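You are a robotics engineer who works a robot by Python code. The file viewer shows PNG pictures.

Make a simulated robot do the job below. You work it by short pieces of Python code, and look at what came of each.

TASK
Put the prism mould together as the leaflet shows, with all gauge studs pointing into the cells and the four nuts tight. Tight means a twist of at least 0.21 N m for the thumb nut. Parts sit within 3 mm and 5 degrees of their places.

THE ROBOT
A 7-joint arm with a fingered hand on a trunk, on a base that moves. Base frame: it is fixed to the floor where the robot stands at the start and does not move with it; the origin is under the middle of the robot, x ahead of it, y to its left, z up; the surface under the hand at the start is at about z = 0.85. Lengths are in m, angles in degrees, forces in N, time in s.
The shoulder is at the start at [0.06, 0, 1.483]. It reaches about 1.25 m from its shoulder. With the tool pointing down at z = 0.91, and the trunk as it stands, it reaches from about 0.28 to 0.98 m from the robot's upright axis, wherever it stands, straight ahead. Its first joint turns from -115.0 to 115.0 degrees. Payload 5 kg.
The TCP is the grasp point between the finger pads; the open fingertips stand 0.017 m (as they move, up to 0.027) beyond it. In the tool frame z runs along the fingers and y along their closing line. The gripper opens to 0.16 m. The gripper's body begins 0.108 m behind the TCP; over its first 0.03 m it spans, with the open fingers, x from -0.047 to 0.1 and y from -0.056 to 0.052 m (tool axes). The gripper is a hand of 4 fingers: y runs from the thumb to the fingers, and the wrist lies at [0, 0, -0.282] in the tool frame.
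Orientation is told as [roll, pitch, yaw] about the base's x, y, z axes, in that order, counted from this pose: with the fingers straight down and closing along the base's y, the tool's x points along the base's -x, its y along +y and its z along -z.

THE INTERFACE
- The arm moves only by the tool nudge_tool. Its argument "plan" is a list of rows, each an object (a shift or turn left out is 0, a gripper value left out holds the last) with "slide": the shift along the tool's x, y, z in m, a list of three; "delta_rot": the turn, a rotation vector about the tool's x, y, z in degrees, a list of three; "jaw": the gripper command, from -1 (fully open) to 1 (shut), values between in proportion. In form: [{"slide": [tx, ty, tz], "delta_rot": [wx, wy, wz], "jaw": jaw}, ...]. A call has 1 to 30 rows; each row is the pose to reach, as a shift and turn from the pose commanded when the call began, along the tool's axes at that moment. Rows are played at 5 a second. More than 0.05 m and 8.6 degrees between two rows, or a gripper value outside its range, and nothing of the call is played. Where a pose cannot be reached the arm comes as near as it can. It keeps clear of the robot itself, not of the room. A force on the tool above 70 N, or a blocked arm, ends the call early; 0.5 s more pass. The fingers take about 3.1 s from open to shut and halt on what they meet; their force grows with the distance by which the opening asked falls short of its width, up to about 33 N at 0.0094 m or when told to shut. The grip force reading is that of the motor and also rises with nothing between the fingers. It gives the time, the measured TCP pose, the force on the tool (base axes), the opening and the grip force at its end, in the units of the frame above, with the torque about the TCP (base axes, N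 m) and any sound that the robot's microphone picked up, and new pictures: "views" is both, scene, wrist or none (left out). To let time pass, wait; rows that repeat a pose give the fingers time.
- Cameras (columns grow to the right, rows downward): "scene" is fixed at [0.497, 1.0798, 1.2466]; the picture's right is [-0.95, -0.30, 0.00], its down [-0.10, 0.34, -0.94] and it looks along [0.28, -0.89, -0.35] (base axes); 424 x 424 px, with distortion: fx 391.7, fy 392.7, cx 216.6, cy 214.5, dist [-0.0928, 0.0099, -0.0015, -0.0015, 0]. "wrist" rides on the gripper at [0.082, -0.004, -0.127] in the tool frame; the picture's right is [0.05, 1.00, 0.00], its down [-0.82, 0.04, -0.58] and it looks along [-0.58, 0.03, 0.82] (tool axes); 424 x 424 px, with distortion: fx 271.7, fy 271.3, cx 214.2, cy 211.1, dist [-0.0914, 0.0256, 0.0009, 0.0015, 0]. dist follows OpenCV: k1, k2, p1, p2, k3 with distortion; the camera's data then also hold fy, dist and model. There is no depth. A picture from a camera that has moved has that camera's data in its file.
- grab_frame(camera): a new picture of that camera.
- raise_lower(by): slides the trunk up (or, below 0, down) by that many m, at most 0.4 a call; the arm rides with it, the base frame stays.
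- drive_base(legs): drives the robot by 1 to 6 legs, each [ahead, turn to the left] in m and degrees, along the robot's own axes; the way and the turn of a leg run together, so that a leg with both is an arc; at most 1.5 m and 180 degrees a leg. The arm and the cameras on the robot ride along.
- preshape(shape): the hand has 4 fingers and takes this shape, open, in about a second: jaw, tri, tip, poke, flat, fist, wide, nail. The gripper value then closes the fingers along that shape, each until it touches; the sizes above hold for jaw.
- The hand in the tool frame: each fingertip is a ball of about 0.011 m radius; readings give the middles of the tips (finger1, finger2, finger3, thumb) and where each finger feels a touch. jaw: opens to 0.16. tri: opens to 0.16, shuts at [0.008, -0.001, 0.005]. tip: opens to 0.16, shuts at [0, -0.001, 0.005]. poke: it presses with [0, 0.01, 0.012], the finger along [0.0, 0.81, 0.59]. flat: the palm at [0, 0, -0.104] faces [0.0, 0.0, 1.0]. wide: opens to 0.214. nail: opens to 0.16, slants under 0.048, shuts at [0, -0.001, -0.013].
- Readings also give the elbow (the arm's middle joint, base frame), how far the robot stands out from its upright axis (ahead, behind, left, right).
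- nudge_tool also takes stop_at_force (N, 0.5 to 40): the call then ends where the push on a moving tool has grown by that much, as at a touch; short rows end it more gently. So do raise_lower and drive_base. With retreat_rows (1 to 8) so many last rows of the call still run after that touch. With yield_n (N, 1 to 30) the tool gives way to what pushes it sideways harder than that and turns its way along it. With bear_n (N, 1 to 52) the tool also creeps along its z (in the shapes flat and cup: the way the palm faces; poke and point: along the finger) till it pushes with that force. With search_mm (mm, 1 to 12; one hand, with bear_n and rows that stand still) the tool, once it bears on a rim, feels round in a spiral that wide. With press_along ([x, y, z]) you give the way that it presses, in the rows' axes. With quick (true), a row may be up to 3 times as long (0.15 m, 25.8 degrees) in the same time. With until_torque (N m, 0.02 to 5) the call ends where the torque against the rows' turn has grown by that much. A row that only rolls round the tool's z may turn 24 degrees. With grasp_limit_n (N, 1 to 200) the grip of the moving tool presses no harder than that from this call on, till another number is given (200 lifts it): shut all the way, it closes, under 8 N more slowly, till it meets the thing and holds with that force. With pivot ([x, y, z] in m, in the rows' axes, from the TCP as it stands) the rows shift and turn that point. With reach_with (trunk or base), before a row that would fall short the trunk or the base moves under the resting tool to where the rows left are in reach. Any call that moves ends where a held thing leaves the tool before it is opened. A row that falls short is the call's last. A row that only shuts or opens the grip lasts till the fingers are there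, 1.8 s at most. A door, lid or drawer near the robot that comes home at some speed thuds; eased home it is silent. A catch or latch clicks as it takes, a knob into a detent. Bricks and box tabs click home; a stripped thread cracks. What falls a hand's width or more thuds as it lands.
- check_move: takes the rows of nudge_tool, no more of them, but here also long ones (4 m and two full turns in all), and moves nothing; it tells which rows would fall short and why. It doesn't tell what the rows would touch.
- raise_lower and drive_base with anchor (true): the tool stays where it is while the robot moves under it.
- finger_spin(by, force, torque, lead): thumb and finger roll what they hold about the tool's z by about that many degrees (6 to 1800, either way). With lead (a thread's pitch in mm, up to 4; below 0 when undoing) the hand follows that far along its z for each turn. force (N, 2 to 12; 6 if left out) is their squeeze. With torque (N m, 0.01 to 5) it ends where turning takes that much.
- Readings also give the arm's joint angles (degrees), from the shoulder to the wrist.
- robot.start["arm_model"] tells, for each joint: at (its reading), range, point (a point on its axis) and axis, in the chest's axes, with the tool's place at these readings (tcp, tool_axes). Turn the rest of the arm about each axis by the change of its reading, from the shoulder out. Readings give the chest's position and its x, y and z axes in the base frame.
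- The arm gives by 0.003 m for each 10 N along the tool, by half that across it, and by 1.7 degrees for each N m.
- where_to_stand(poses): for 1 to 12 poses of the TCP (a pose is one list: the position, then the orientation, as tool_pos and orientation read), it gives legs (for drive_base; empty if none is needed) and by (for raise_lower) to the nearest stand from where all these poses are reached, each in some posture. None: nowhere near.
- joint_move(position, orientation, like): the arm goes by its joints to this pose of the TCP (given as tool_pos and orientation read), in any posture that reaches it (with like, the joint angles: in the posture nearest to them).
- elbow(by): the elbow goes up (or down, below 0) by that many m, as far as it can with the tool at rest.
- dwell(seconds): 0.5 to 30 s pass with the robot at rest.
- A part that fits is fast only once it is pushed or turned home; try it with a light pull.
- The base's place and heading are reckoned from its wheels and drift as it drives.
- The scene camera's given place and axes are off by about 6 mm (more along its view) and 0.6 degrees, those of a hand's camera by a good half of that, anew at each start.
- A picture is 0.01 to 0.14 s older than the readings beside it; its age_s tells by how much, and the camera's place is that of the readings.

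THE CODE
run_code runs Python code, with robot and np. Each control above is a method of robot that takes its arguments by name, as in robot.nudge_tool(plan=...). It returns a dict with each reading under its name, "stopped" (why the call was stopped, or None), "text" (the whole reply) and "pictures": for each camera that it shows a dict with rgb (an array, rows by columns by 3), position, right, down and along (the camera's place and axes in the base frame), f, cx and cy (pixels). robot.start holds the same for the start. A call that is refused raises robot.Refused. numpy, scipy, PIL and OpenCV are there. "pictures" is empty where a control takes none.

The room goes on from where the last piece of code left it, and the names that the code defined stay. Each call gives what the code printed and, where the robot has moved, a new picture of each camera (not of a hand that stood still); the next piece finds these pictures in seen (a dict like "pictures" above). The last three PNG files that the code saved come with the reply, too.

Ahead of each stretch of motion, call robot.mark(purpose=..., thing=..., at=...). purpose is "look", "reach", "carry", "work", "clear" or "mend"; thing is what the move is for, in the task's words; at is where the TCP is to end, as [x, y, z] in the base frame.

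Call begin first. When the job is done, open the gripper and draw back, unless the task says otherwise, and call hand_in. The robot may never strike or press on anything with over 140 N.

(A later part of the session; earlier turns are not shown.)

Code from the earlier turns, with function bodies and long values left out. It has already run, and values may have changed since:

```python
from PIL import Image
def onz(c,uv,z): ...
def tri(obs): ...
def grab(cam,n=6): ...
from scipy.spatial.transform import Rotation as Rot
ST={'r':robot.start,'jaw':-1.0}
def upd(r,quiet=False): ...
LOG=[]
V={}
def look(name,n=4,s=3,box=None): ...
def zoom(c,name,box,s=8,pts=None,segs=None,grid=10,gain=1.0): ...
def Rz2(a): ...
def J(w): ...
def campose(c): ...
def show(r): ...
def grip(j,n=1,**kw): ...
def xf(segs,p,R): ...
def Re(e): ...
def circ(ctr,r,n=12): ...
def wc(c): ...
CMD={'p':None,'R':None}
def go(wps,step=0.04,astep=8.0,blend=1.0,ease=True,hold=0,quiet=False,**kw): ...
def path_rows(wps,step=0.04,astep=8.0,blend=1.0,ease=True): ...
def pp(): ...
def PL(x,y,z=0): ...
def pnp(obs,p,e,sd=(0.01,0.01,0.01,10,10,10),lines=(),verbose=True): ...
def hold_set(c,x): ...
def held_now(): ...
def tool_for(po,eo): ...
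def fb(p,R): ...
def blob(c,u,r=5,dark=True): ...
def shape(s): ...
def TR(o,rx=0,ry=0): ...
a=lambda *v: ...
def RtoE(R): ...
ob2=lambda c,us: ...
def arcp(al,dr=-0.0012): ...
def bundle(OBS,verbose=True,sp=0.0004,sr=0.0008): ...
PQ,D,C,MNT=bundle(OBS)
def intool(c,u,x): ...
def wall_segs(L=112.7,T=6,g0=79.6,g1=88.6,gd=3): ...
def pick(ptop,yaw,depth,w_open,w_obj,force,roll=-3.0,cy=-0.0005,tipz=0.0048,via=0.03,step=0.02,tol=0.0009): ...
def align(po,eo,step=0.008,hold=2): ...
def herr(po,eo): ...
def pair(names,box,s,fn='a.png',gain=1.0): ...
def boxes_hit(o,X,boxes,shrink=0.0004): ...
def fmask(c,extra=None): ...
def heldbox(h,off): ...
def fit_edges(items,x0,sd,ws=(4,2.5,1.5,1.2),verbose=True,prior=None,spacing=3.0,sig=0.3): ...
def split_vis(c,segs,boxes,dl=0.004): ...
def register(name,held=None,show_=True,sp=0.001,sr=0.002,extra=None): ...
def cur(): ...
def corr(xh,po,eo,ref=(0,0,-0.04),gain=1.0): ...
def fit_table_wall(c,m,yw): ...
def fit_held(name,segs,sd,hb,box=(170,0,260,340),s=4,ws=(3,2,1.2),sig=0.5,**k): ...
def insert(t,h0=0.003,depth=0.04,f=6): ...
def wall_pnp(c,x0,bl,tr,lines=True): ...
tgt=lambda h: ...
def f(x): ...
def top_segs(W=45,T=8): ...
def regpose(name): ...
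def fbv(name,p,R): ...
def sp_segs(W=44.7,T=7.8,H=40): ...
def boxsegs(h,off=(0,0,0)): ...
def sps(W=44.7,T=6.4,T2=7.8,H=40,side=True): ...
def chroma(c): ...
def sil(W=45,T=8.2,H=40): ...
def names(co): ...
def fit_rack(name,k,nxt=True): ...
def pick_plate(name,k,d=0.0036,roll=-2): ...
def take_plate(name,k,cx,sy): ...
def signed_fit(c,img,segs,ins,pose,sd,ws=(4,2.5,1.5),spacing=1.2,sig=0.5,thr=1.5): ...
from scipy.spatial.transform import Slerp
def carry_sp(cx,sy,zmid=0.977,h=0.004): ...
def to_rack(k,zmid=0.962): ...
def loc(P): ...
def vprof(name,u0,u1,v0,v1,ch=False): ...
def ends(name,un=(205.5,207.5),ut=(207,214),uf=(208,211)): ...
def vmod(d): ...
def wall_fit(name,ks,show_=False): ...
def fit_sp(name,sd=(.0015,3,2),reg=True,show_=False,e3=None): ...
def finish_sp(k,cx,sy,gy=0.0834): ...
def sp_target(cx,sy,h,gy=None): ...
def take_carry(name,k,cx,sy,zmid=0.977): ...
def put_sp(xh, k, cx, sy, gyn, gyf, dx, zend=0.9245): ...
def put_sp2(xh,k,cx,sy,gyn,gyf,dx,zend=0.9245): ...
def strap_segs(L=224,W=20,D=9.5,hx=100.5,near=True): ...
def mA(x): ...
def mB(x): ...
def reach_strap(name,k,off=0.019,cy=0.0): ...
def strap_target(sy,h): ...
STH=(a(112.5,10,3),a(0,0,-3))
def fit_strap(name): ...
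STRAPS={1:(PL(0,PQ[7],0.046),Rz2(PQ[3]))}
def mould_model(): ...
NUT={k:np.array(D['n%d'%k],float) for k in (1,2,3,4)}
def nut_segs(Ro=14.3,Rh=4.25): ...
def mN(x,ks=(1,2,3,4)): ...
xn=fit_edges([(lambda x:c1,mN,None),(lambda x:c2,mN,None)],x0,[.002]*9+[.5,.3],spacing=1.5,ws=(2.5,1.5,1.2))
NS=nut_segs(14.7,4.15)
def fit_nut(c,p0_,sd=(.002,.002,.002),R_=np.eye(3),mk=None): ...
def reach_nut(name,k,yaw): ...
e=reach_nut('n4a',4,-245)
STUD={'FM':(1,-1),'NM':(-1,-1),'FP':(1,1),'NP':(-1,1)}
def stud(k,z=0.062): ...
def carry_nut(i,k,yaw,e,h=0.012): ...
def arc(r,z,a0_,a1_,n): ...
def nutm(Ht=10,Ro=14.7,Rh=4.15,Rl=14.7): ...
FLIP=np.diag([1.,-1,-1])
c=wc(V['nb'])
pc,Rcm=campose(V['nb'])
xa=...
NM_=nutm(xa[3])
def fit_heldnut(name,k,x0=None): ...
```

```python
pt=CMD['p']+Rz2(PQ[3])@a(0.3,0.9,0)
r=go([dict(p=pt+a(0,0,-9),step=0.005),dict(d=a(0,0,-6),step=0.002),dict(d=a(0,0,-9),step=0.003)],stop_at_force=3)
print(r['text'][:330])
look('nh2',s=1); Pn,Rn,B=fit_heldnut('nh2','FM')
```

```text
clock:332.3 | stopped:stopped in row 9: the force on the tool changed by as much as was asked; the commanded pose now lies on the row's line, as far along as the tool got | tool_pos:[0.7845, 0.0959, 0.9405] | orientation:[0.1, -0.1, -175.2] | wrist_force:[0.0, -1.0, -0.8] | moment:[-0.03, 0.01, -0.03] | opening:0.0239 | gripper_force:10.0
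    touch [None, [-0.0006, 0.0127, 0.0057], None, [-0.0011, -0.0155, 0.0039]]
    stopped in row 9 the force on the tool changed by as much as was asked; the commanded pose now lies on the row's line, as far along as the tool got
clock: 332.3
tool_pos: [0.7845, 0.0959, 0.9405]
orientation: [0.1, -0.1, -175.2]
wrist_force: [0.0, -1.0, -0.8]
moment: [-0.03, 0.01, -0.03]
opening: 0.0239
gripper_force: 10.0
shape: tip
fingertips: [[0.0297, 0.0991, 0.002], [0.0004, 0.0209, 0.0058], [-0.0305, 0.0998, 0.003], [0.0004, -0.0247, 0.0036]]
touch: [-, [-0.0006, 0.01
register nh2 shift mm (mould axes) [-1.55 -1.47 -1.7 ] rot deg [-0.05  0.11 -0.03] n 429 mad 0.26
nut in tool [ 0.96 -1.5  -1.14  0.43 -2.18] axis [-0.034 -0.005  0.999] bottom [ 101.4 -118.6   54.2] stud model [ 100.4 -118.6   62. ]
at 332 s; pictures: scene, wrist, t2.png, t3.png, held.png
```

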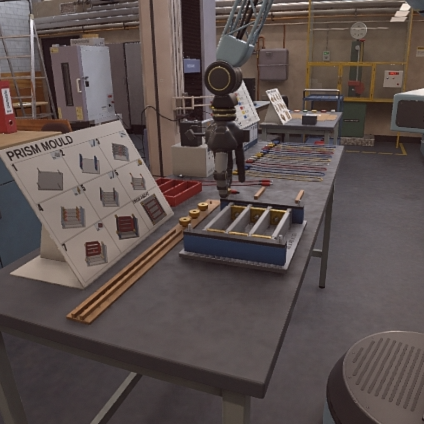

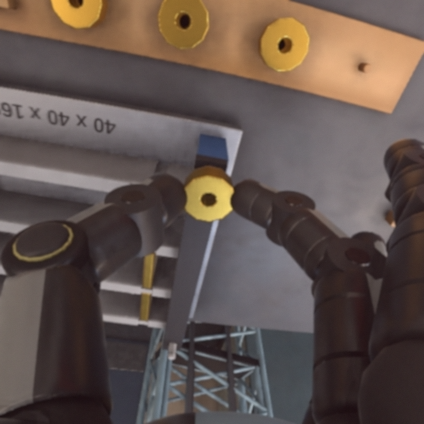

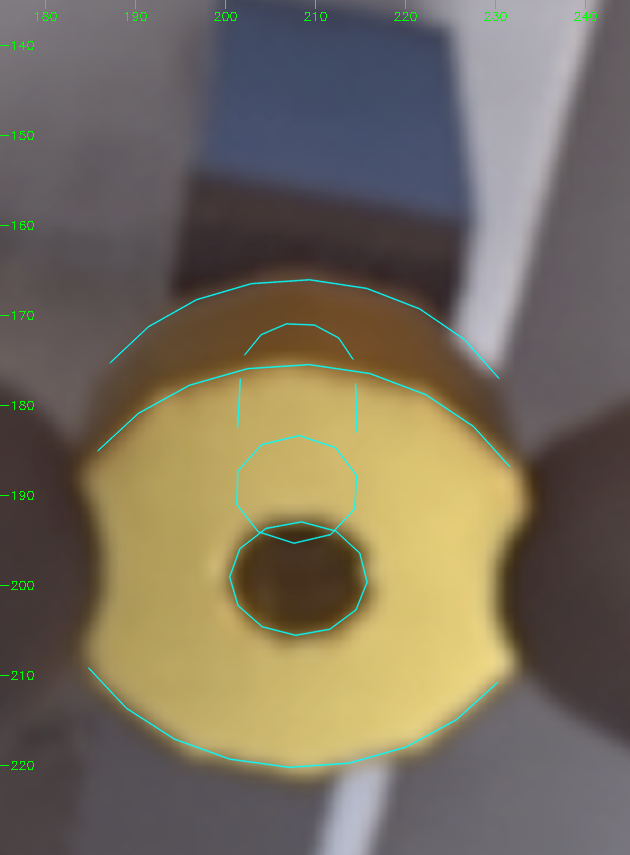

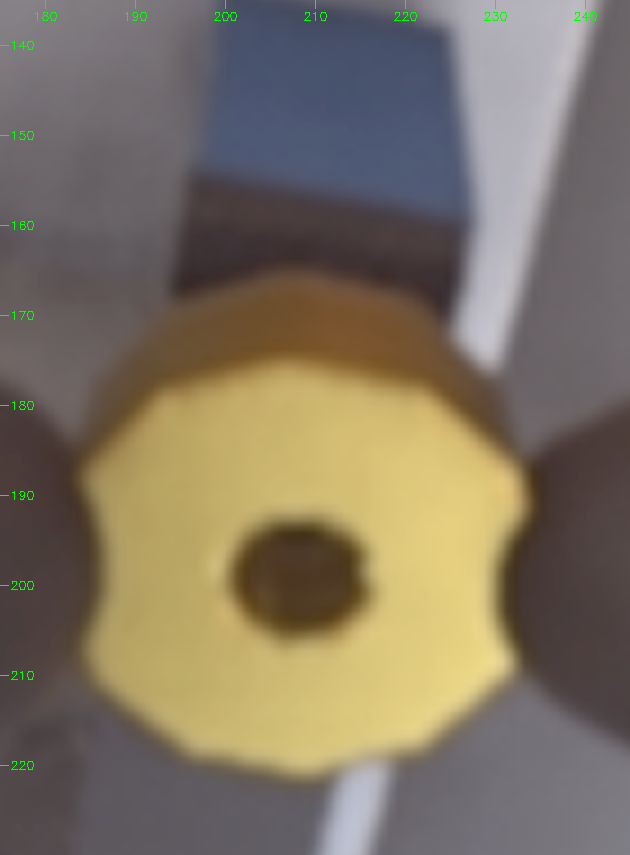

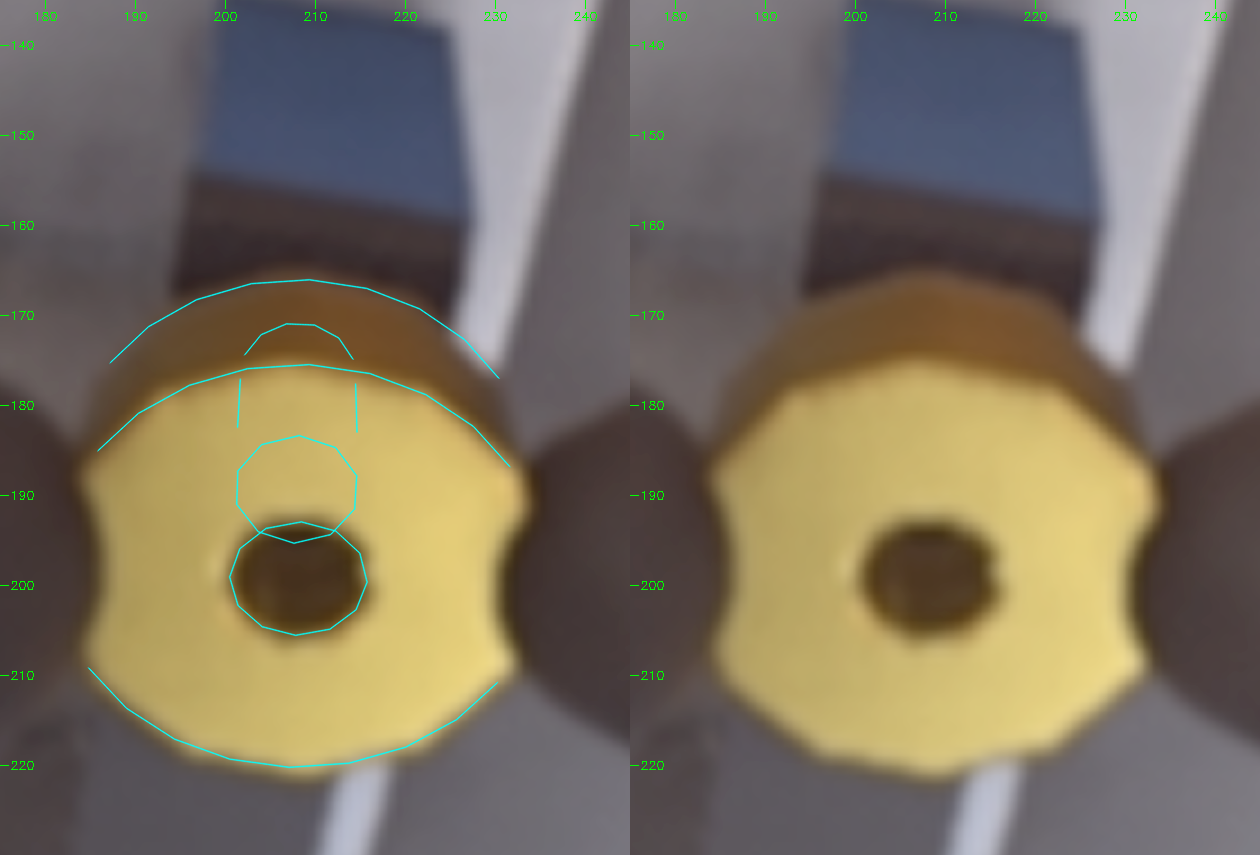

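```python
robot.mark(purpose='work',thing='thumb nut 1',at=(stud('FM')+[0,0,0.004]).tolist())
def spin(by,**kw):
    r=robot.finger_spin(by=by,**kw); LOG.append(r); upd(r); CMD['p'],CMD['R']=cur(); ST['jaw']=J(r['opening'])
    print({k:v for k,v in r.items() if k not in ('text','pictures','clock','stopped','tool_pos','orientation','wrist_force','moment','opening','gripper_force','shape','joint angles','elbow','chest position','chest axes','stands out','robot x, y, heading','trunk travel left (down, up)')})
    return r
r=spin(720,lead=1.25,torque=0.28,force=6)
print(r['text'])
look('nh3',s=1); Pn,Rn,B=fit_heldnut('nh3','FM')
```

```text
clock:383.4 | stopped:None | tool_pos:[0.7836, 0.0971, 0.9364] | orientation:[0.8, -0.1, -176.3] | wrist_force:[-0.9, -0.7, 0.1] | moment:[0.0, 0.02, 0.01] | opening:0.0335 | gripper_force:0.0
    mean force [-0.18, 0.02, -0.07]
    fingers rolled 720.0
    strokes 6
{'mean force': [-0.18, 0.02, -0.07], 'fingertips': [[0.0301, 0.1247, -0.014], [0.0004, 0.0282, 0.0058], [-0.0303, 0.1238, -0.0151], [0.0, -0.0301, 0.0035]], 'fingers rolled': 720.0, 'strokes': 6}
clock: 383.4
tool_pos: [0.7836, 0.0971, 0.9364]
orientation: [0.8, -0.1, -176.3]
wrist_force: [-0.9, -0.7, 0.1]
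mean force: [-0.18, 0.02, -0.07]
moment: [0.0, 0.02, 0.01]
opening: 0.0335
gripper_force: 0.0
shape: tip
fingertips: [[0.0301, 0.1247, -0.014], [0.0004, 0.0282, 0.0058], [-0.0303, 0.1238, -0.0151], [0.0, -0.0301, 0.0035]]
joint angles: [-46.5, 45.2, -14.7, 112.6, 23.0, 25.2, 80.8]
elbow: [0.5521, 0.1123, 1.6175]
trunk travel left (down, up): [-0.651, 0.339]
robot x, y, heading: [0.1489, -0.0265, -20.5]
stands out: [0.653, 0.31, 0.42, 0.35]
chest position: [0.1475, -0.024, 1.2968]
chest axes: [[0.9373, -0.3486, -0.0001], [0.3486, 0.9373, -0.0002], [0.0001, 0.0002, 1.0]]
fingers rolled: 720.0
strokes: 6
register nh3 shift mm (mould axes) [-1.09 -2.   -0.95] rot deg [-0.07  0.12 -0.01] n 434 mad 0.2
nut in tool [ 1.36  0.29 -2.61  1.13 -2.86] axis [-0.044 -0.008  0.999] bottom [ 101.8 -118.5   52.2] stud model [ 100.4 -118.6   62. ]
at 383 s; pictures: scene, wrist, t2.png, t3.png, held.png
```

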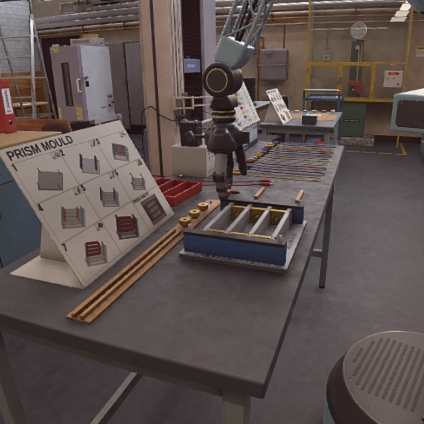

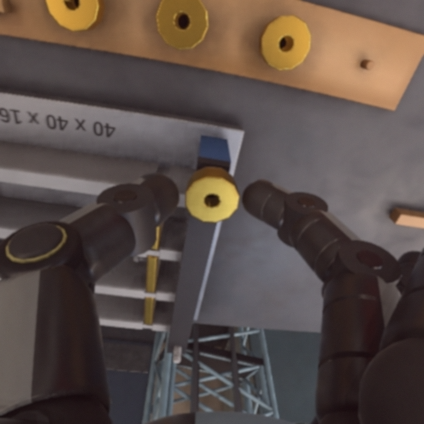

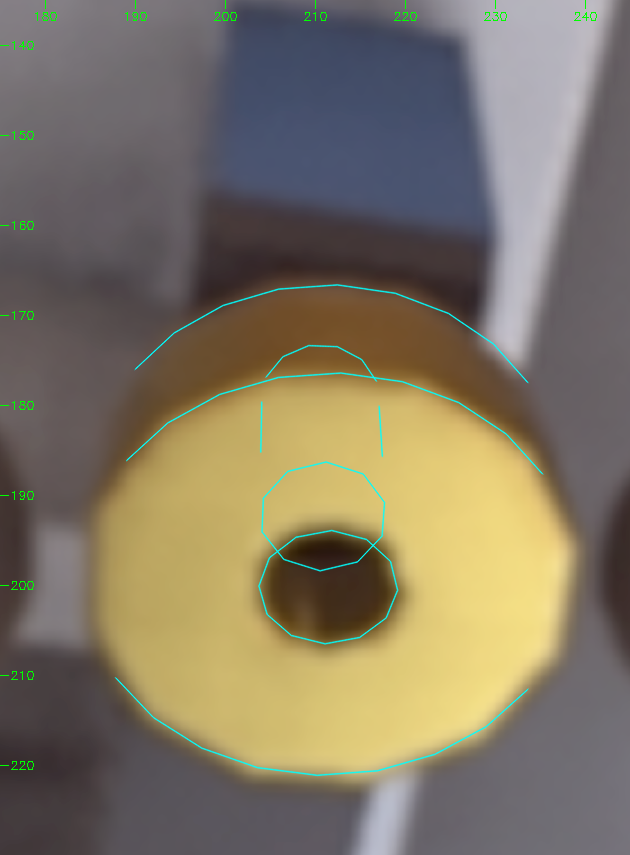

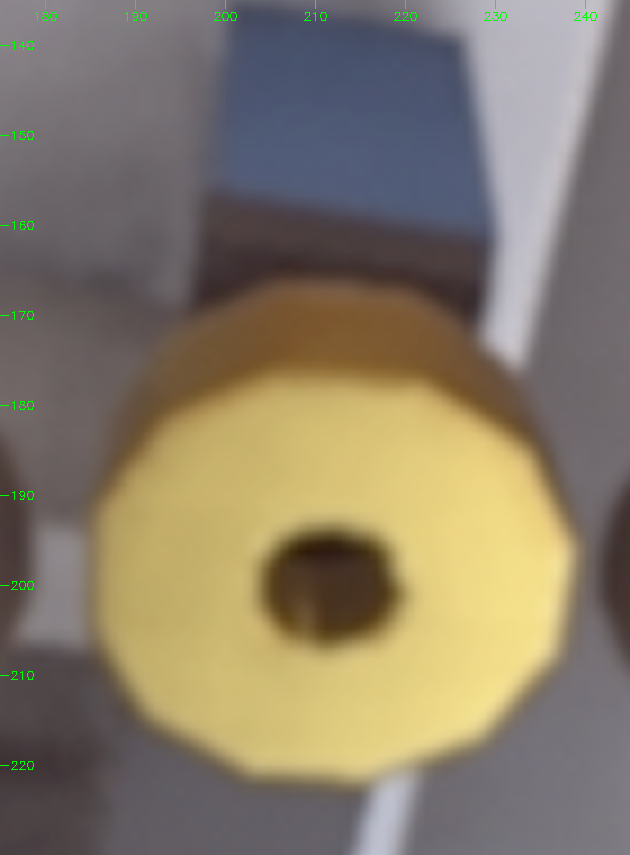

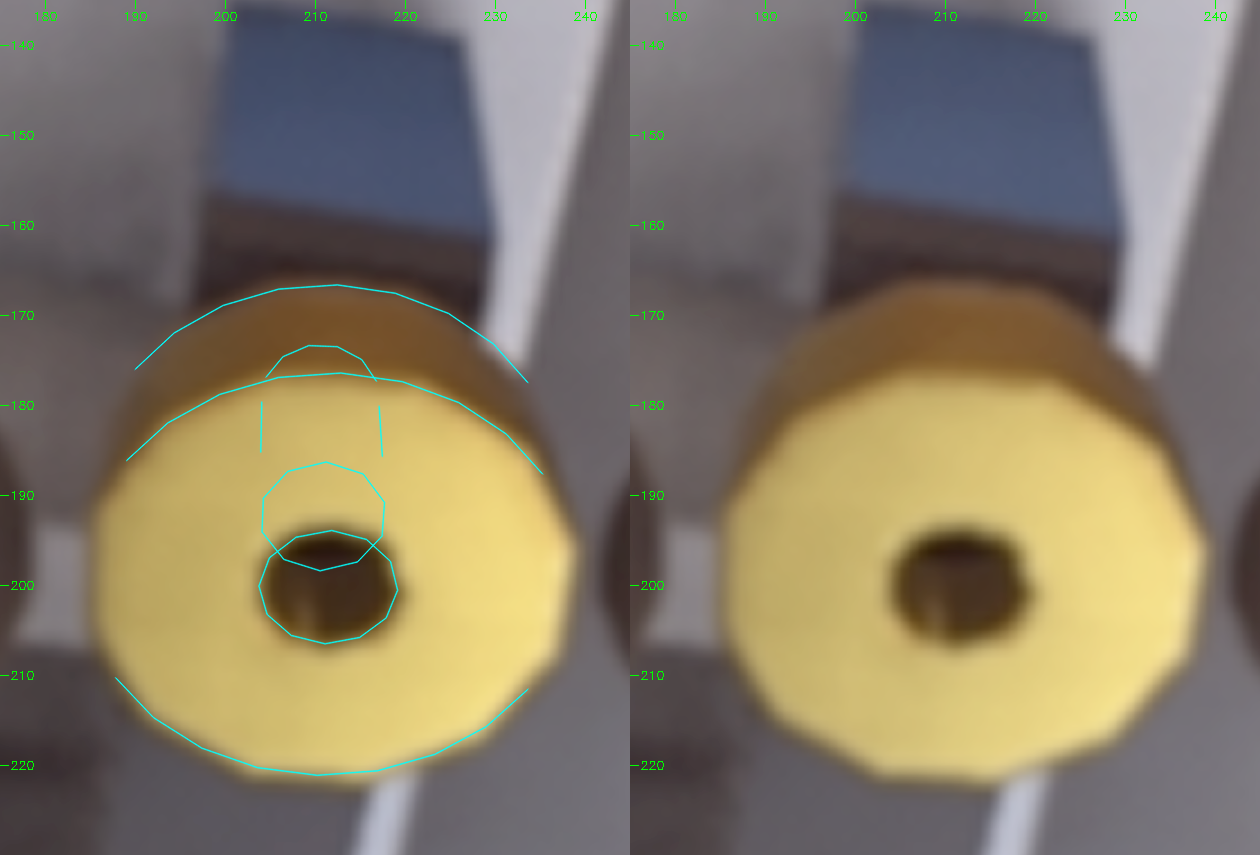

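```python
print(robot.start['arm_model'])
pp()
for ang in (-270,-260,-250,60,70,80):
    n=int(np.ceil(abs(ang)/24))
    r_=robot.check_move(plan=[dict(delta_rot=[0,0,ang*(i+1)/n]) for i in range(n)]); print(ang,r_['text'][:200])
for r_ in LOG[-8:]: print(r_.get('joint angles'),r_.get('orientation'),r_.get("joints allow a turn about the tool's z of"))
```

```text
{'at': [27.95, 43.64, 4.71, 119.28, -10.87, 17.47, -104.16], 'range': [[-112.0, 112.0], [-18.0, 155.0], [-147.0, 147.0], [2.0, 147.0], [-164.0, 164.0], [-115.0, 115.0], [-172.0, 172.0]], 'point': [[0.0599, 0.0, -0.0999], [0.0599, 0.0001, 0.0001], [0.1512, -0.0484, 0.1085], [0.3933, -0.1729, 0.3317], [0.4735, -0.2015, 0.2038], [0.5648, -0.2246, -0.0951], [0.5648, -0.2246, -0.1651]], 'axis': [[0.0001, 0.0, -1.0], [0.4687, 0.8834, 0.0], [0.6095, -0.3234, 0.7238], [0.4147, 0.9082, 0.0566], [0.2912, -0.0735, -0.9538], [0.2446, 0.9696, -0.0001], [0.0001, -0.0001, -1.0]], 'slides': [False, False, False, False, False, False, False], 'tcp': [0.5648, -0.2246, -0.3768], 'tool_axes': [[-1.0, 0.0, -0.0001], [0.0, 1.0, -0.0001], [0.0001, -0.0001, -1.0]]}
pose [0.784  0.0982 0.9359] [   0.79   -0.15 -176.29]  cmd [0.784  0.0982 0.9359] [   0.79   -0.15 -176.29]
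-270 every row is in reach
fingertips at the last pose, as now bent (base frame): [[0.661, 0.061, 0.951], [0.756, 0.097, 0.93], [0.659, 0.121, 0.951], [0.814, 0.101, 0.932]]
-260 every row is in reach
fingertips at the last pose, as now bent (base frame): [[0.657, 0.083, 0.951], [0.756, 0.102, 0.93], [0.664, 0.142, 0.95], [0.814, 0.095, 0.932]]
-250 every row is in reach
fingertips at the last pose, as now bent (base frame): [[0.656, 0.105, 0.951], [0.757, 0.106, 0.93], [0.674, 0.163, 0.95], [0.813, 0.09, 0.932]]
60 every row is in reach
fingertips at the last pose, as now bent (base frame): [[0.697, 0.005, 0.952], [0.761, 0.083, 0.93], [0.664, 0.055, 0.951], [0.809, 0.115, 0.932]]
70 every row is in reach
fingertips at the last pose, as now bent (base frame): [[0.682, 0.021, 0.952], [0.759, 0.087, 0.93], [0.659, 0.077, 0.951], [0.812, 0.111, 0.932]]
80 every row is in reach
fingertips at the last pose, as now bent (base frame): [[0.67, 0.04, 0.952], [0.757, 0.092, 0.93], [0.657, 0.099, 0.951], [0.813, 0.106, 0.932]]
[-46.1, 42.2, -10.0, 123.5, 20.3, 16.3, 92.6] [1.3, -0.2, 176.2] [120.0, -350.0]
[-46.1, 42.3, -10.1, 123.3, 20.3, 16.5, 92.6] [1.3, -0.3, 176.2] [120.0, -350.0]
[-47.3, 38.4, -12.5, 123.2, 19.1, 20.7, 92.9] [1.1, -0.2, 176.0] [120.0, -340.0]
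[-44.0, 54.7, -24.8, 100.4, 36.3, 34.5, 132.1] [1.4, 0.0, 114.8] [60.0, -360.0]
[-42.6, 56.5, -22.7, 100.6, 38.1, 30.9, 130.3] [0.1, 0.3, 114.9] [60.0, -360.0]
[-42.5, 42.1, -10.4, 113.3, 15.5, 26.2, 85.7] [0.2, -0.2, -175.3] [130.0, -330.0]
[-42.1, 44.1, -9.7, 112.9, 16.0, 24.3, 85.2] [0.1, -0.1, -175.2] [130.0, -330.0]
[-46.5, 45.2, -14.7, 112.6, 23.0, 25.2, 80.8] [0.8, -0.1, -176.3] None
at 383 s; pictures: scene, wrist
```

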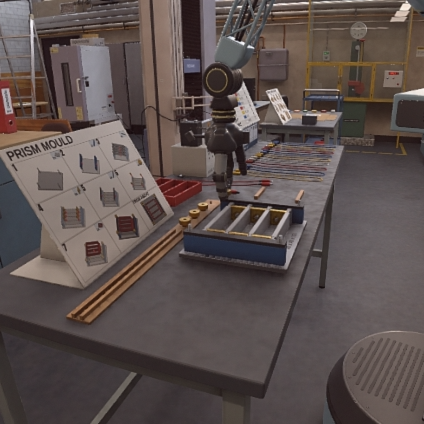

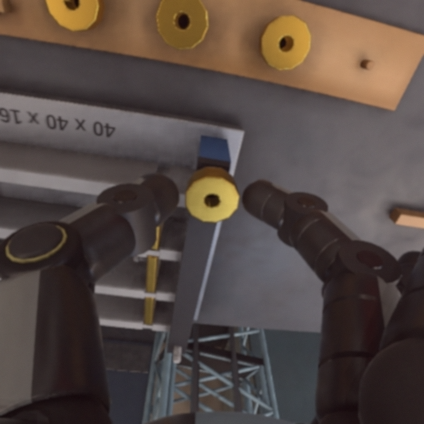

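```python
def roll_rows(A,jaw,a0_=0,dz=0,z0=0,dxy=(0,0)):
    n=int(np.ceil((abs(A)-24)/23.9))+2; w=np.r_[0.5,np.ones(n-2),0.5]; f_=np.cumsum(w)/w.sum()
    return [dict(slide=[dxy[0]*q,dxy[1]*q,z0+dz*q],delta_rot=[0,0,a0_+A*q],jaw=jaw) for q in f_]
def play(rows,**kw):
    r=robot.nudge_tool(plan=rows,**kw); LOG.append(r); upd(r); ST['jaw']=rows[-1]['jaw']
    CMD['p'],CMD['R']=cur(); print('   joints',r['joint angles']); return r
def nut_now(name='nn',show_=True):
    look(name,s=1); c=wc(V[name]); pc,Rcm=campose(V[name])
    x=fit_edges([(lambda x:c,lambda x:xf(NM_,pc+Rcm@x[:3],Rcm@FLIP),None)],np.zeros(3),[.002,.002,.002],spacing=1.2,ws=(5,3,2,1.2),verbose=False)
    print('   nut top in tool mm',(x*1000).round(1),'base z',(pc+Rcm@x)[2].round(4))
    if show_: zoom(c,'held.png',(150,135,280,245),7,segs=xf(NM_,pc+Rcm@x,Rcm@FLIP),gain=1.2)
    return x
x=nut_now()
try:
    r=play(roll_rows(-215,J(0.037),dz=-0.0015))
except robot.Refused as ex:
    print('refused',ex)
x=nut_now()
```

```text
nut top in tool mm [ 0.2  0.4 -0.7] base z 0.9361
clock:385.9 | stopped:None | tool_pos:[0.7864, 0.0983, 0.9374] | orientation:[-0.8, 0.4, 39.1] | wrist_force:[0.6, 1.0, -0.1] | moment:[-0.02, 0.0, 0.0] | opening:0.0354 | gripper_force:0.0
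   joints [-9.3, 49.3, 32.1, 112.8, -50.2, 32.9, -72.8]
   nut top in tool mm [ 3.2 -0.7 -1.5] base z 0.9397
at 386 s; pictures: scene, wrist, nn.png, held.png
```

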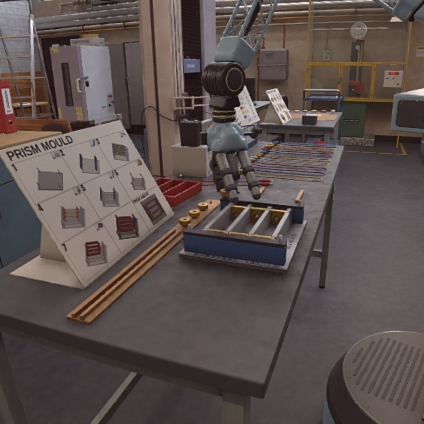

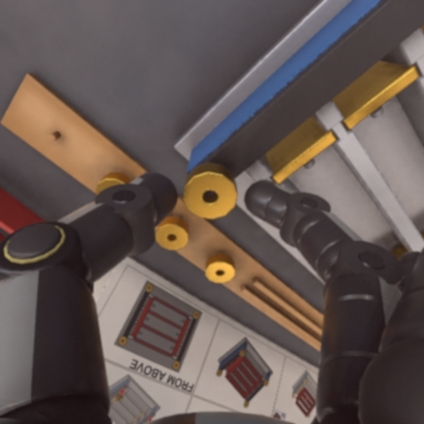

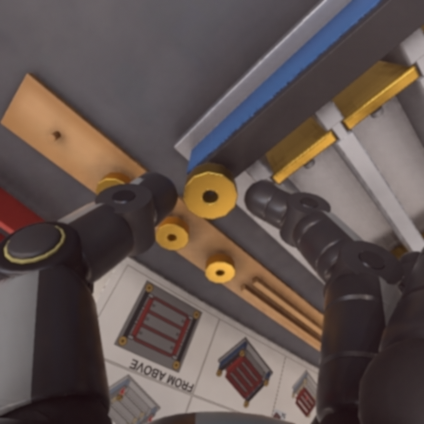

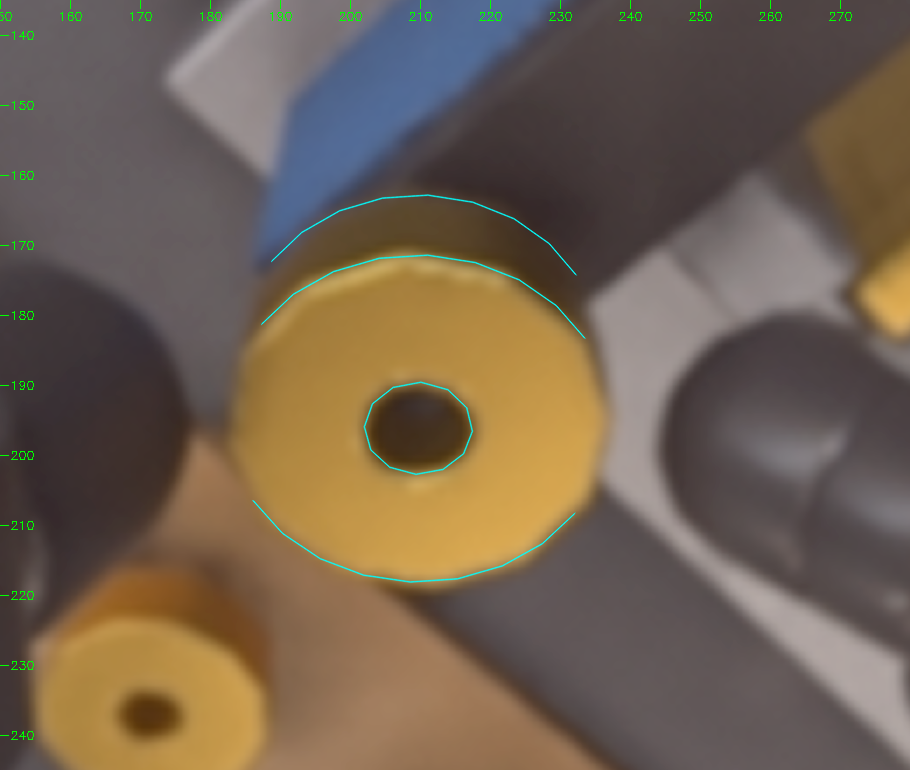

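```python
V['nA']=V['nn']
cA=register('nA',show_=False); print('nut top',tri([(cA,(209.6,196.1)),(V['nh3']['reg'],(211.5,200.2))]))
rows=[dict(slide=[0.0008,-0.0004,0],jaw=J(0.018)),dict(slide=[0.0008,-0.0004,0],jaw=J(0.018))]
rr=roll_rows(300,J(0.018),dz=300/360*0.00125)
for q in rr: q['slide'][0]+=0.0008; q['slide'][1]+=-0.0004
r=play(rows+rr,until_torque=0.2,grasp_limit_n=8)
print(r['text'][:400])
x=nut_now()
```

```text
register nA shift mm (mould axes) [ 1.46 -0.24  0.8 ] rot deg [-0.18 -0.03 -0.12] n 361 mad 0.46
nut top (array([0.7849, 0.0973, 0.9382]), [array([-0.2, -0.1]), array([-0.2,  0.1])])
clock:390.2 | stopped:None | tool_pos:[0.7845, 0.0986, 0.9358] | orientation:[0.1, 0.4, 98.4] | wrist_force:[-1.1, -1.6, -0.5] | moment:[-0.01, 0.02, 0.04] | opening:0.025 | gripper_force:4.4
    touch [None, [-0.0026, 0.0151, 0.0057], None, [0.0024, -0.0142, 0.0044]]
   joints [-60.9, 50.0, -33.3, 112.8, 49.9, 32.8, 144.3]
clock: 390.2
tool_pos: [0.7845, 0.0986, 0.9358]
orientation: [0.1, 0.4, 98.4]
wrist_force: [-1.1, -1.6, -0.5]
moment: [-0.01, 0.02, 0.04]
opening: 0.025
gripper_force: 4.4
shape: tip
fingertips: [[0.0305, 0.1059, -0.0007], [-0.001, 0.0234, 0.0066], [-0.0292, 0.0964, 0.0038], [0.0008, -0.0247, 0.0044]]
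touch: [-, [-0.0026, 0.0151, 0.0057], -, [0.0024, -0.0142, 0.0044]]
joint angles: [-60.9, 50.0, -
   nut top in tool mm [ 1.9  0.3 -0.9] base z 0.9364
at 390 s; pictures: scene, wrist, nn.png, held.png
```

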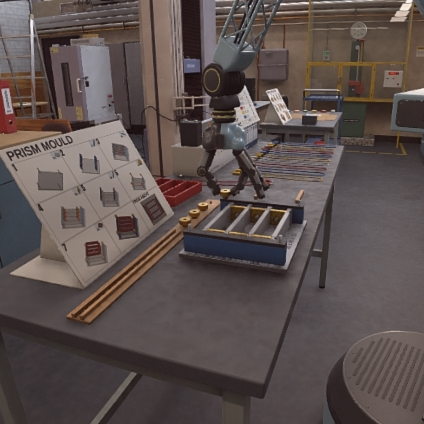

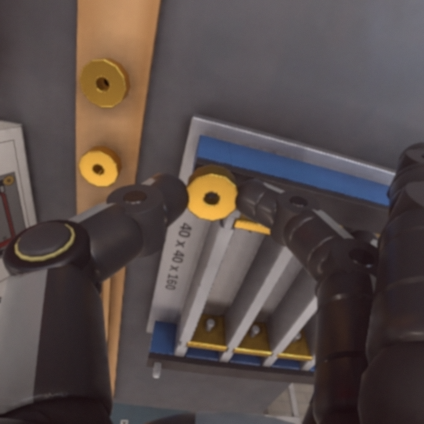

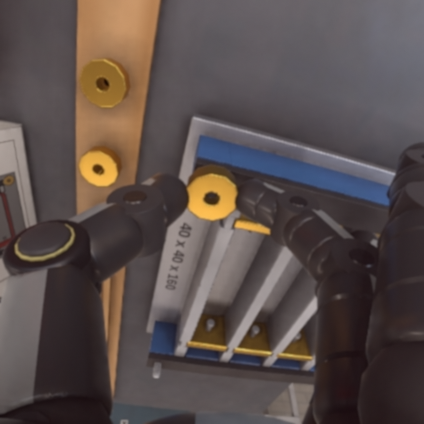

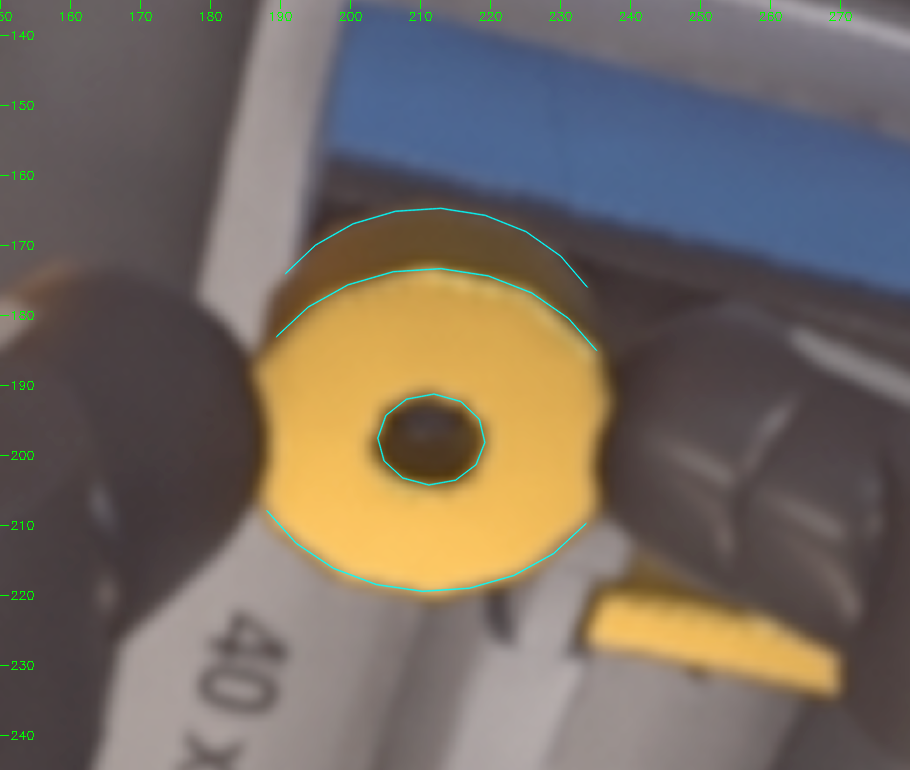

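```python
def stroke(corr_base=(0,0,0),A=360,back=None,tq=0.18,lead=0.00125,first=False):
    back=A if back is None else back
    d=CMD['R'].T@np.array(corr_base,float)
    r=play([dict(jaw=J(0.037))]+roll_rows(-back,J(0.037),dz=d[2],dxy=d[:2]))
    if r['stopped']: return r,None
    x1=nut_now(show_=False); o1=CMD['R']@x1
    r=play([dict(jaw=1.0)]+roll_rows(A,1.0,dz=A/360*lead),until_torque=tq,grasp_limit_n=9)
    x2=nut_now(); o2=CMD['R']@x2
    print('   offsets (nut - tcp, base mm)',(o1*1000).round(1),(o2*1000).round(1))
    return r,(o1+o2)/2
r,o=stroke((0,-0.0016,0.001))
```

```text
clock:395.2 | stopped:None | tool_pos:[0.7859, 0.0948, 0.9384] | orientation:[0.1, 0.7, 99.0] | wrist_force:[-0.6, 0.6, -0.3] | moment:[0.0, 0.01, -0.02] | opening:0.0364 | gripper_force:0.1
   joints [-0.3, 54.7, 43.9, 112.9, -62.4, 40.6, -124.7]
   nut top in tool mm [-0.8  0.4  0.3] base z 0.938
clock:400.1 | stopped:None | tool_pos:[0.7829, 0.0966, 0.9368] | orientation:[0.1, 0.5, 97.9] | wrist_force:[-1.4, 1.2, 0.8] | moment:[0.0, 0.01, 0.0] | opening:0.0239 | gripper_force:8.9
    touch [None, [-0.0011, 0.0135, 0.0066], None, [0.001, -0.015, 0.0061]]
   joints [-61.0, 49.9, -33.5, 113.0, 50.0, 32.8, 144.4]
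   nut top in tool mm [ 0.2 -0.9  1.4] base z 0.9359
   offsets (nut - tcp, base mm) [-0.5  0.7 -0.3] [ 1.  -0.1 -1.4]
at 400 s; pictures: scene, wrist, nn.png, held.png
```

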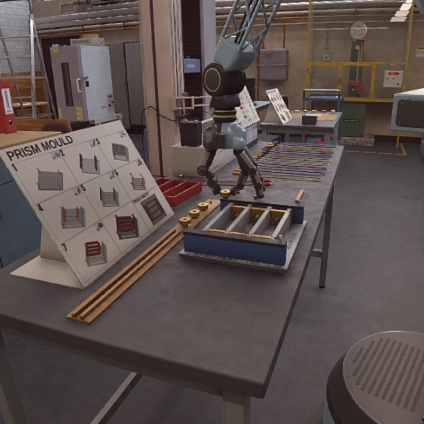

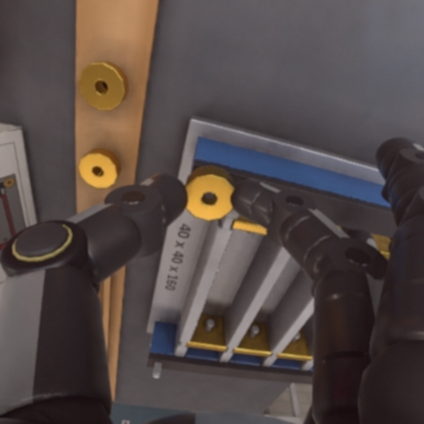

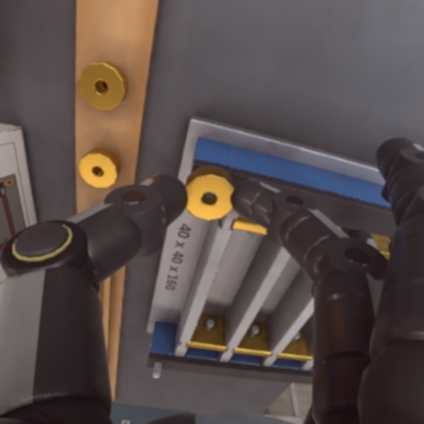

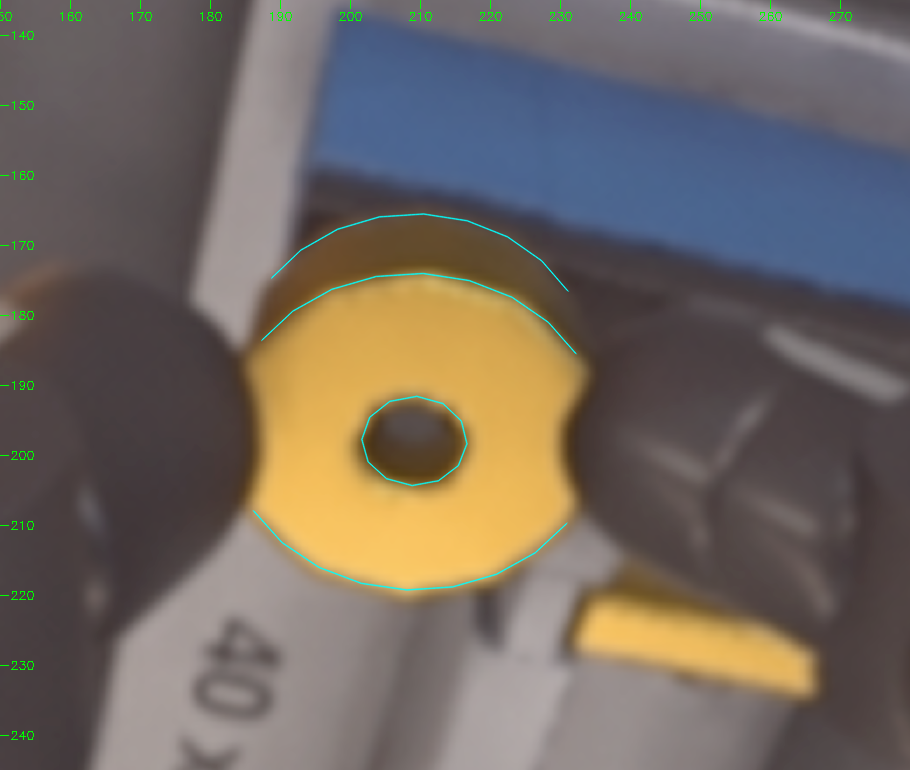

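```python
def run_down(o,nmax=6):
    for i in range(nmax):
        cb=np.clip(np.r_[0.5*o[:2],0.5*(o[2]+0.0005)],-0.001,0.001)
        r,o=stroke(cb)
        if r['stopped']: print(r['text'][:700]); return r,o
    return r,o
r,o=run_down(o,5)
```

```text
clock:405.1 | stopped:None | tool_pos:[0.7839, 0.0959, 0.9366] | orientation:[-0.1, 0.5, 98.9] | wrist_force:[-1.1, 0.1, 0.7] | moment:[0.03, 0.02, 0.0] | opening:0.0379 | gripper_force:0.1
   joints [-0.3, 54.7, 43.7, 113.0, -62.4, 40.2, -124.4]
   nut top in tool mm [ 0.1 -0.2  0.3] base z 0.9365
clock:409.9 | stopped:None | tool_pos:[0.7843, 0.0956, 0.9369] | orientation:[0.0, 0.5, 98.5] | wrist_force:[-1.8, -1.4, 1.6] | moment:[0.03, -0.03, 0.23] | opening:0.0231 | gripper_force:9.2
    touch [None, [-0.0004, 0.0143, 0.0065], None, [0.0018, -0.0136, 0.0058]]
   joints [-60.9, 50.0, -33.6, 112.9, 50.1, 32.9, 143.7]
   nut top in tool mm [-0.5  0.1  1. ] base z 0.935
   offsets (nut - tcp, base mm) [ 0.2 -0.1 -0.3] [-0.2  0.4 -1. ]
clock:417.1 | stopped:None | tool_pos:[0.7845, 0.0976, 0.9351] | orientation:[-0.1, 0.9, 98.9] | wrist_force:[0.4, 0.5, 0.0] | moment:[-0.01, 0.03, -0.03] | opening:0.0377 | gripper_force:0.2
   joints [-0.4, 54.9, 44.0, 112.9, -63.0, 40.7, -123.8]
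   nut top in tool mm [ 0.8  0.2 -0.6] base z 0.9364
clock:421.6 | stopped:None | tool_pos:[0.7842, 0.0963, 0.9336] | orientation:[-0.1, 0.5, 98.6] | wrist_force:[1.7, -1.9, 1.3] | moment:[-0.01, -0.01, 0.14] | opening:0.0247 | gripper_force:9.4
    touch [None, [-0.001, 0.0141, 0.0058], None, [0.0014, -0.0146, 0.0024]]
   joints [-60.6, 50.0, -33.0, 113.0, 50.1, 32.2, 143.7]
   nut top in tool mm [-0.2 -0.5 -1.8] base z 0.9354
   offsets (nut - tcp, base mm) [-0.1 -0.8  0.6] [0.5 0.3 1.8]
clock:426.7 | stopped:None | tool_pos:[0.7838, 0.0956, 0.9362] | orientation:[-0.2, 0.7, 99.0] | wrist_force:[0.2, 0.4, -1.1] | moment:[0.0, -0.01, 0.02] | opening:0.0378 | gripper_force:0.0
   joints [-0.2, 55.0, 43.9, 113.0, -63.2, 40.3, -123.9]
   nut top in tool mm [-0.1 -0.  -1.2] base z 0.9355
clock:431.6 | stopped:None | tool_pos:[0.7847, 0.0938, 0.9334] | orientation:[0.0, 0.6, 98.2] | wrist_force:[-2.0, -7.0, 1.2] | moment:[-0.05, 0.04, 0.02] | opening:0.0217 | gripper_force:9.0
    touch [None, [0.0004, 0.0136, 0.0075], None, [-0.0003, -0.0134, 0.0038]]
   joints [-60.2, 49.9, -32.6, 112.9, 49.3, 31.9, 144.5]
   nut top in tool mm [-2.  -0.3 -1.8] base z 0.9347
   offsets (nut - tcp, base mm) [0.  0.1 1.2] [0.  2.  1.8]
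clock:438.0 | stopped:None | tool_pos:[0.7845, 0.0945, 0.9363] | orientation:[-0.1, 0.6, 98.9] | wrist_force:[0.6, -0.1, 0.1] | moment:[-0.01, 0.01, 0.01] | opening:0.0347 | gripper_force:0.0
   joints [-0.2, 54.9, 44.0, 112.9, -62.9, 40.6, -124.0]
   nut top in tool mm [-0.1  0.1 -0.4] base z 0.9363
clock:442.6 | stopped:None | tool_pos:[0.7844, 0.0939, 0.9325] | orientation:[0.1, 0.5, 98.1] | wrist_force:[-0.6, -3.7, -0.1] | moment:[-0.02, 0.06, 0.07] | opening:0.0227 | gripper_force:8.9
    touch [None, [-0.0008, 0.0146, 0.006], None, [0.0003, -0.0132, 0.004]]
   joints [-59.9, 49.8, -32.3, 112.8, 48.7, 31.9, 145.0]
   nut top in tool mm [-1.9  0.1 -2. ] base z 0.9354
   offsets (nut - tcp, base mm) [-0.1  0.1  0.4] [-0.4  1.9  2. ]
clock:448.7 | stopped:None | tool_pos:[0.7845, 0.097, 0.9337] | orientation:[0.0, 0.8, 98.7] | wrist_force:[0.2, 0.1, 0.0] | moment:[-0.01, 0.02, 0.03] | opening:0.0359 | gripper_force:0.1
   joints [-0.2, 55.2, 44.2, 112.8, -63.2, 40.9, -123.6]
   nut top in tool mm [ 0.7  0.4 -1.6] base z 0.9354
clock:453.5 | stopped:None | tool_pos:[0.7857, 0.095, 0.9342] | orientation:[-0.1, 0.5, 98.4] | wrist_force:[-0.2, -7.4, 0.0] | moment:[-0.08, 0.04, 0.0] | opening:0.0242 | gripper_force:8.8
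    touch [None, [0.0002, 0.0153, 0.0059], None, [-0.0012, -0.0123, 0.0036]]
   joints [-59.6, 49.6, -31.9, 112.9, 48.5, 31.6, 144.9]
   nut top in tool mm [ 3.8  0.6 -9.5] base z 0.9442
   offsets (nut - tcp, base mm) [-0.3 -0.7  1.6] [-0.1 -3.7  9.5]
at 454 s; pictures: scene, wrist, nn.png, held.png
```

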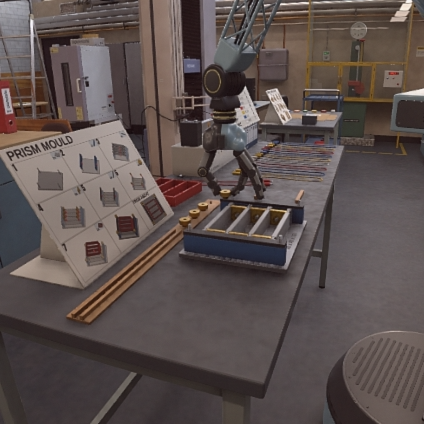

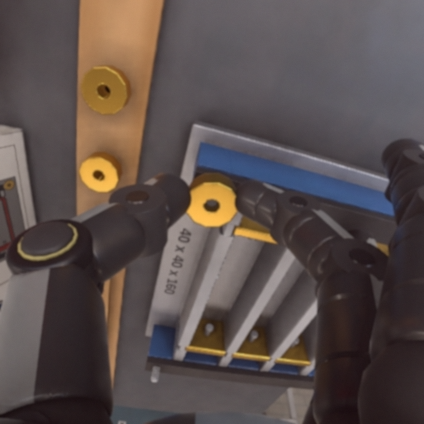

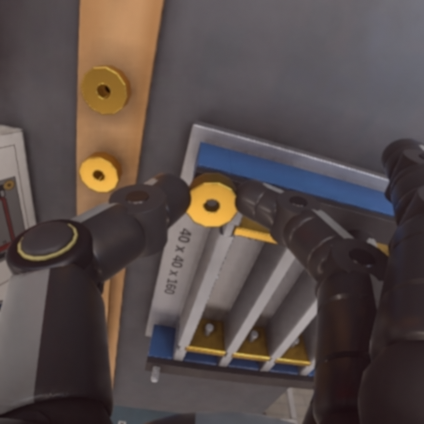

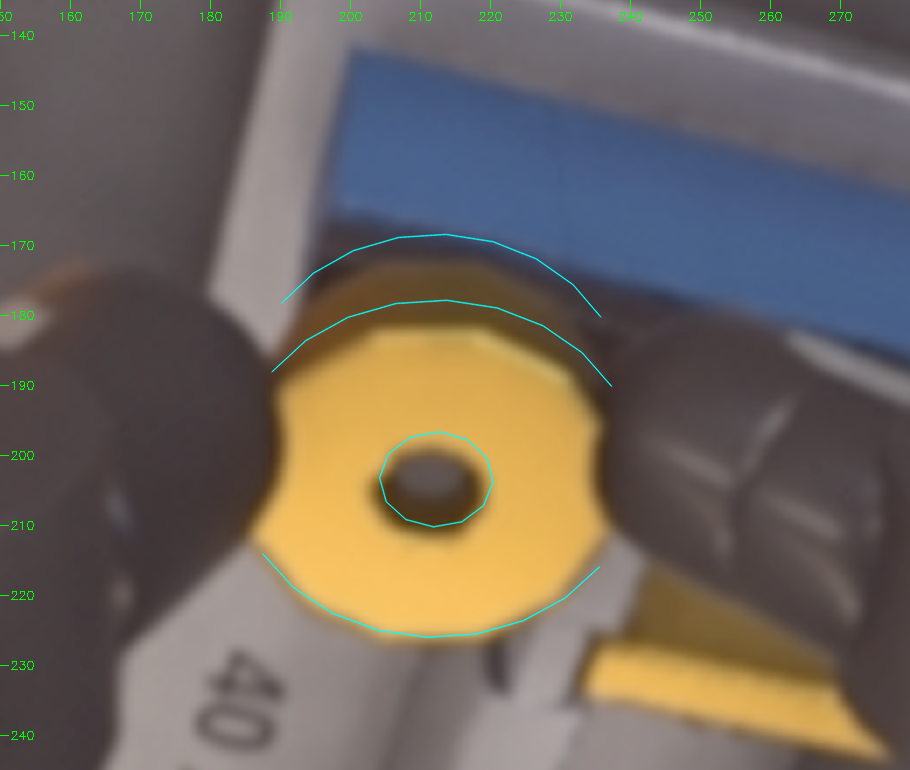

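```python
V['nB']=V['nn']
sc=dict(C['S']); sc['rgb']=grab('scene',24)['rgb']
def nutwire(top,H=0.019): return circ(top,0.0147,16)+circ(np.array(top)-[0,0,0.0106],0.0147,16)+circ(np.array(top)-[0,0,H],0.010,16)
zoom(sc,'a.png',(172,180,242,230),18,gain=1.3)
zoom(sc,'b.png',(172,180,242,230),18,gain=1.3,segs=nutwire(stud('FM',0.065))+nutwire(NUT[1])+nutwire(NUT[3])+list(xf(boxsegs(*STH),*STRAPS[-1])))
c=register('nB',show_=False); print(loc(onz(c,(211.3,205),0.931)),loc(onz(c,(211.3,205),0.9353)))
for r_ in LOG[-12:]: print(r_['clock'],r_['moment'],r_['gripper_force'],[k for k in r_ if 'sound' in k or 'heard' in k])
```

```text
register nB shift mm (mould axes) [ 0.08 -0.31 -2.77] rot deg [-0.17 -0.03  0.21] n 647 mad 0.32
[  99.6 -117.4   64.9] [ 100.3 -120.    69.2]
395.2 [0.0, 0.01, -0.02] 0.1 []
400.1 [0.0, 0.01, 0.0] 8.9 []
405.1 [0.03, 0.02, 0.0] 0.1 []
409.9 [0.03, -0.03, 0.23] 9.2 []
417.1 [-0.01, 0.03, -0.03] 0.2 []
421.6 [-0.01, -0.01, 0.14] 9.4 []
426.7 [0.0, -0.01, 0.02] 0.0 []
431.6 [-0.05, 0.04, 0.02] 9.0 []
438.0 [-0.01, 0.01, 0.01] 0.0 []
442.6 [-0.02, 0.06, 0.07] 8.9 []
448.7 [-0.01, 0.02, 0.03] 0.1 []
453.5 [-0.08, 0.04, 0.0] 8.8 []
at 454 s; pictures: a.png, b.png
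```

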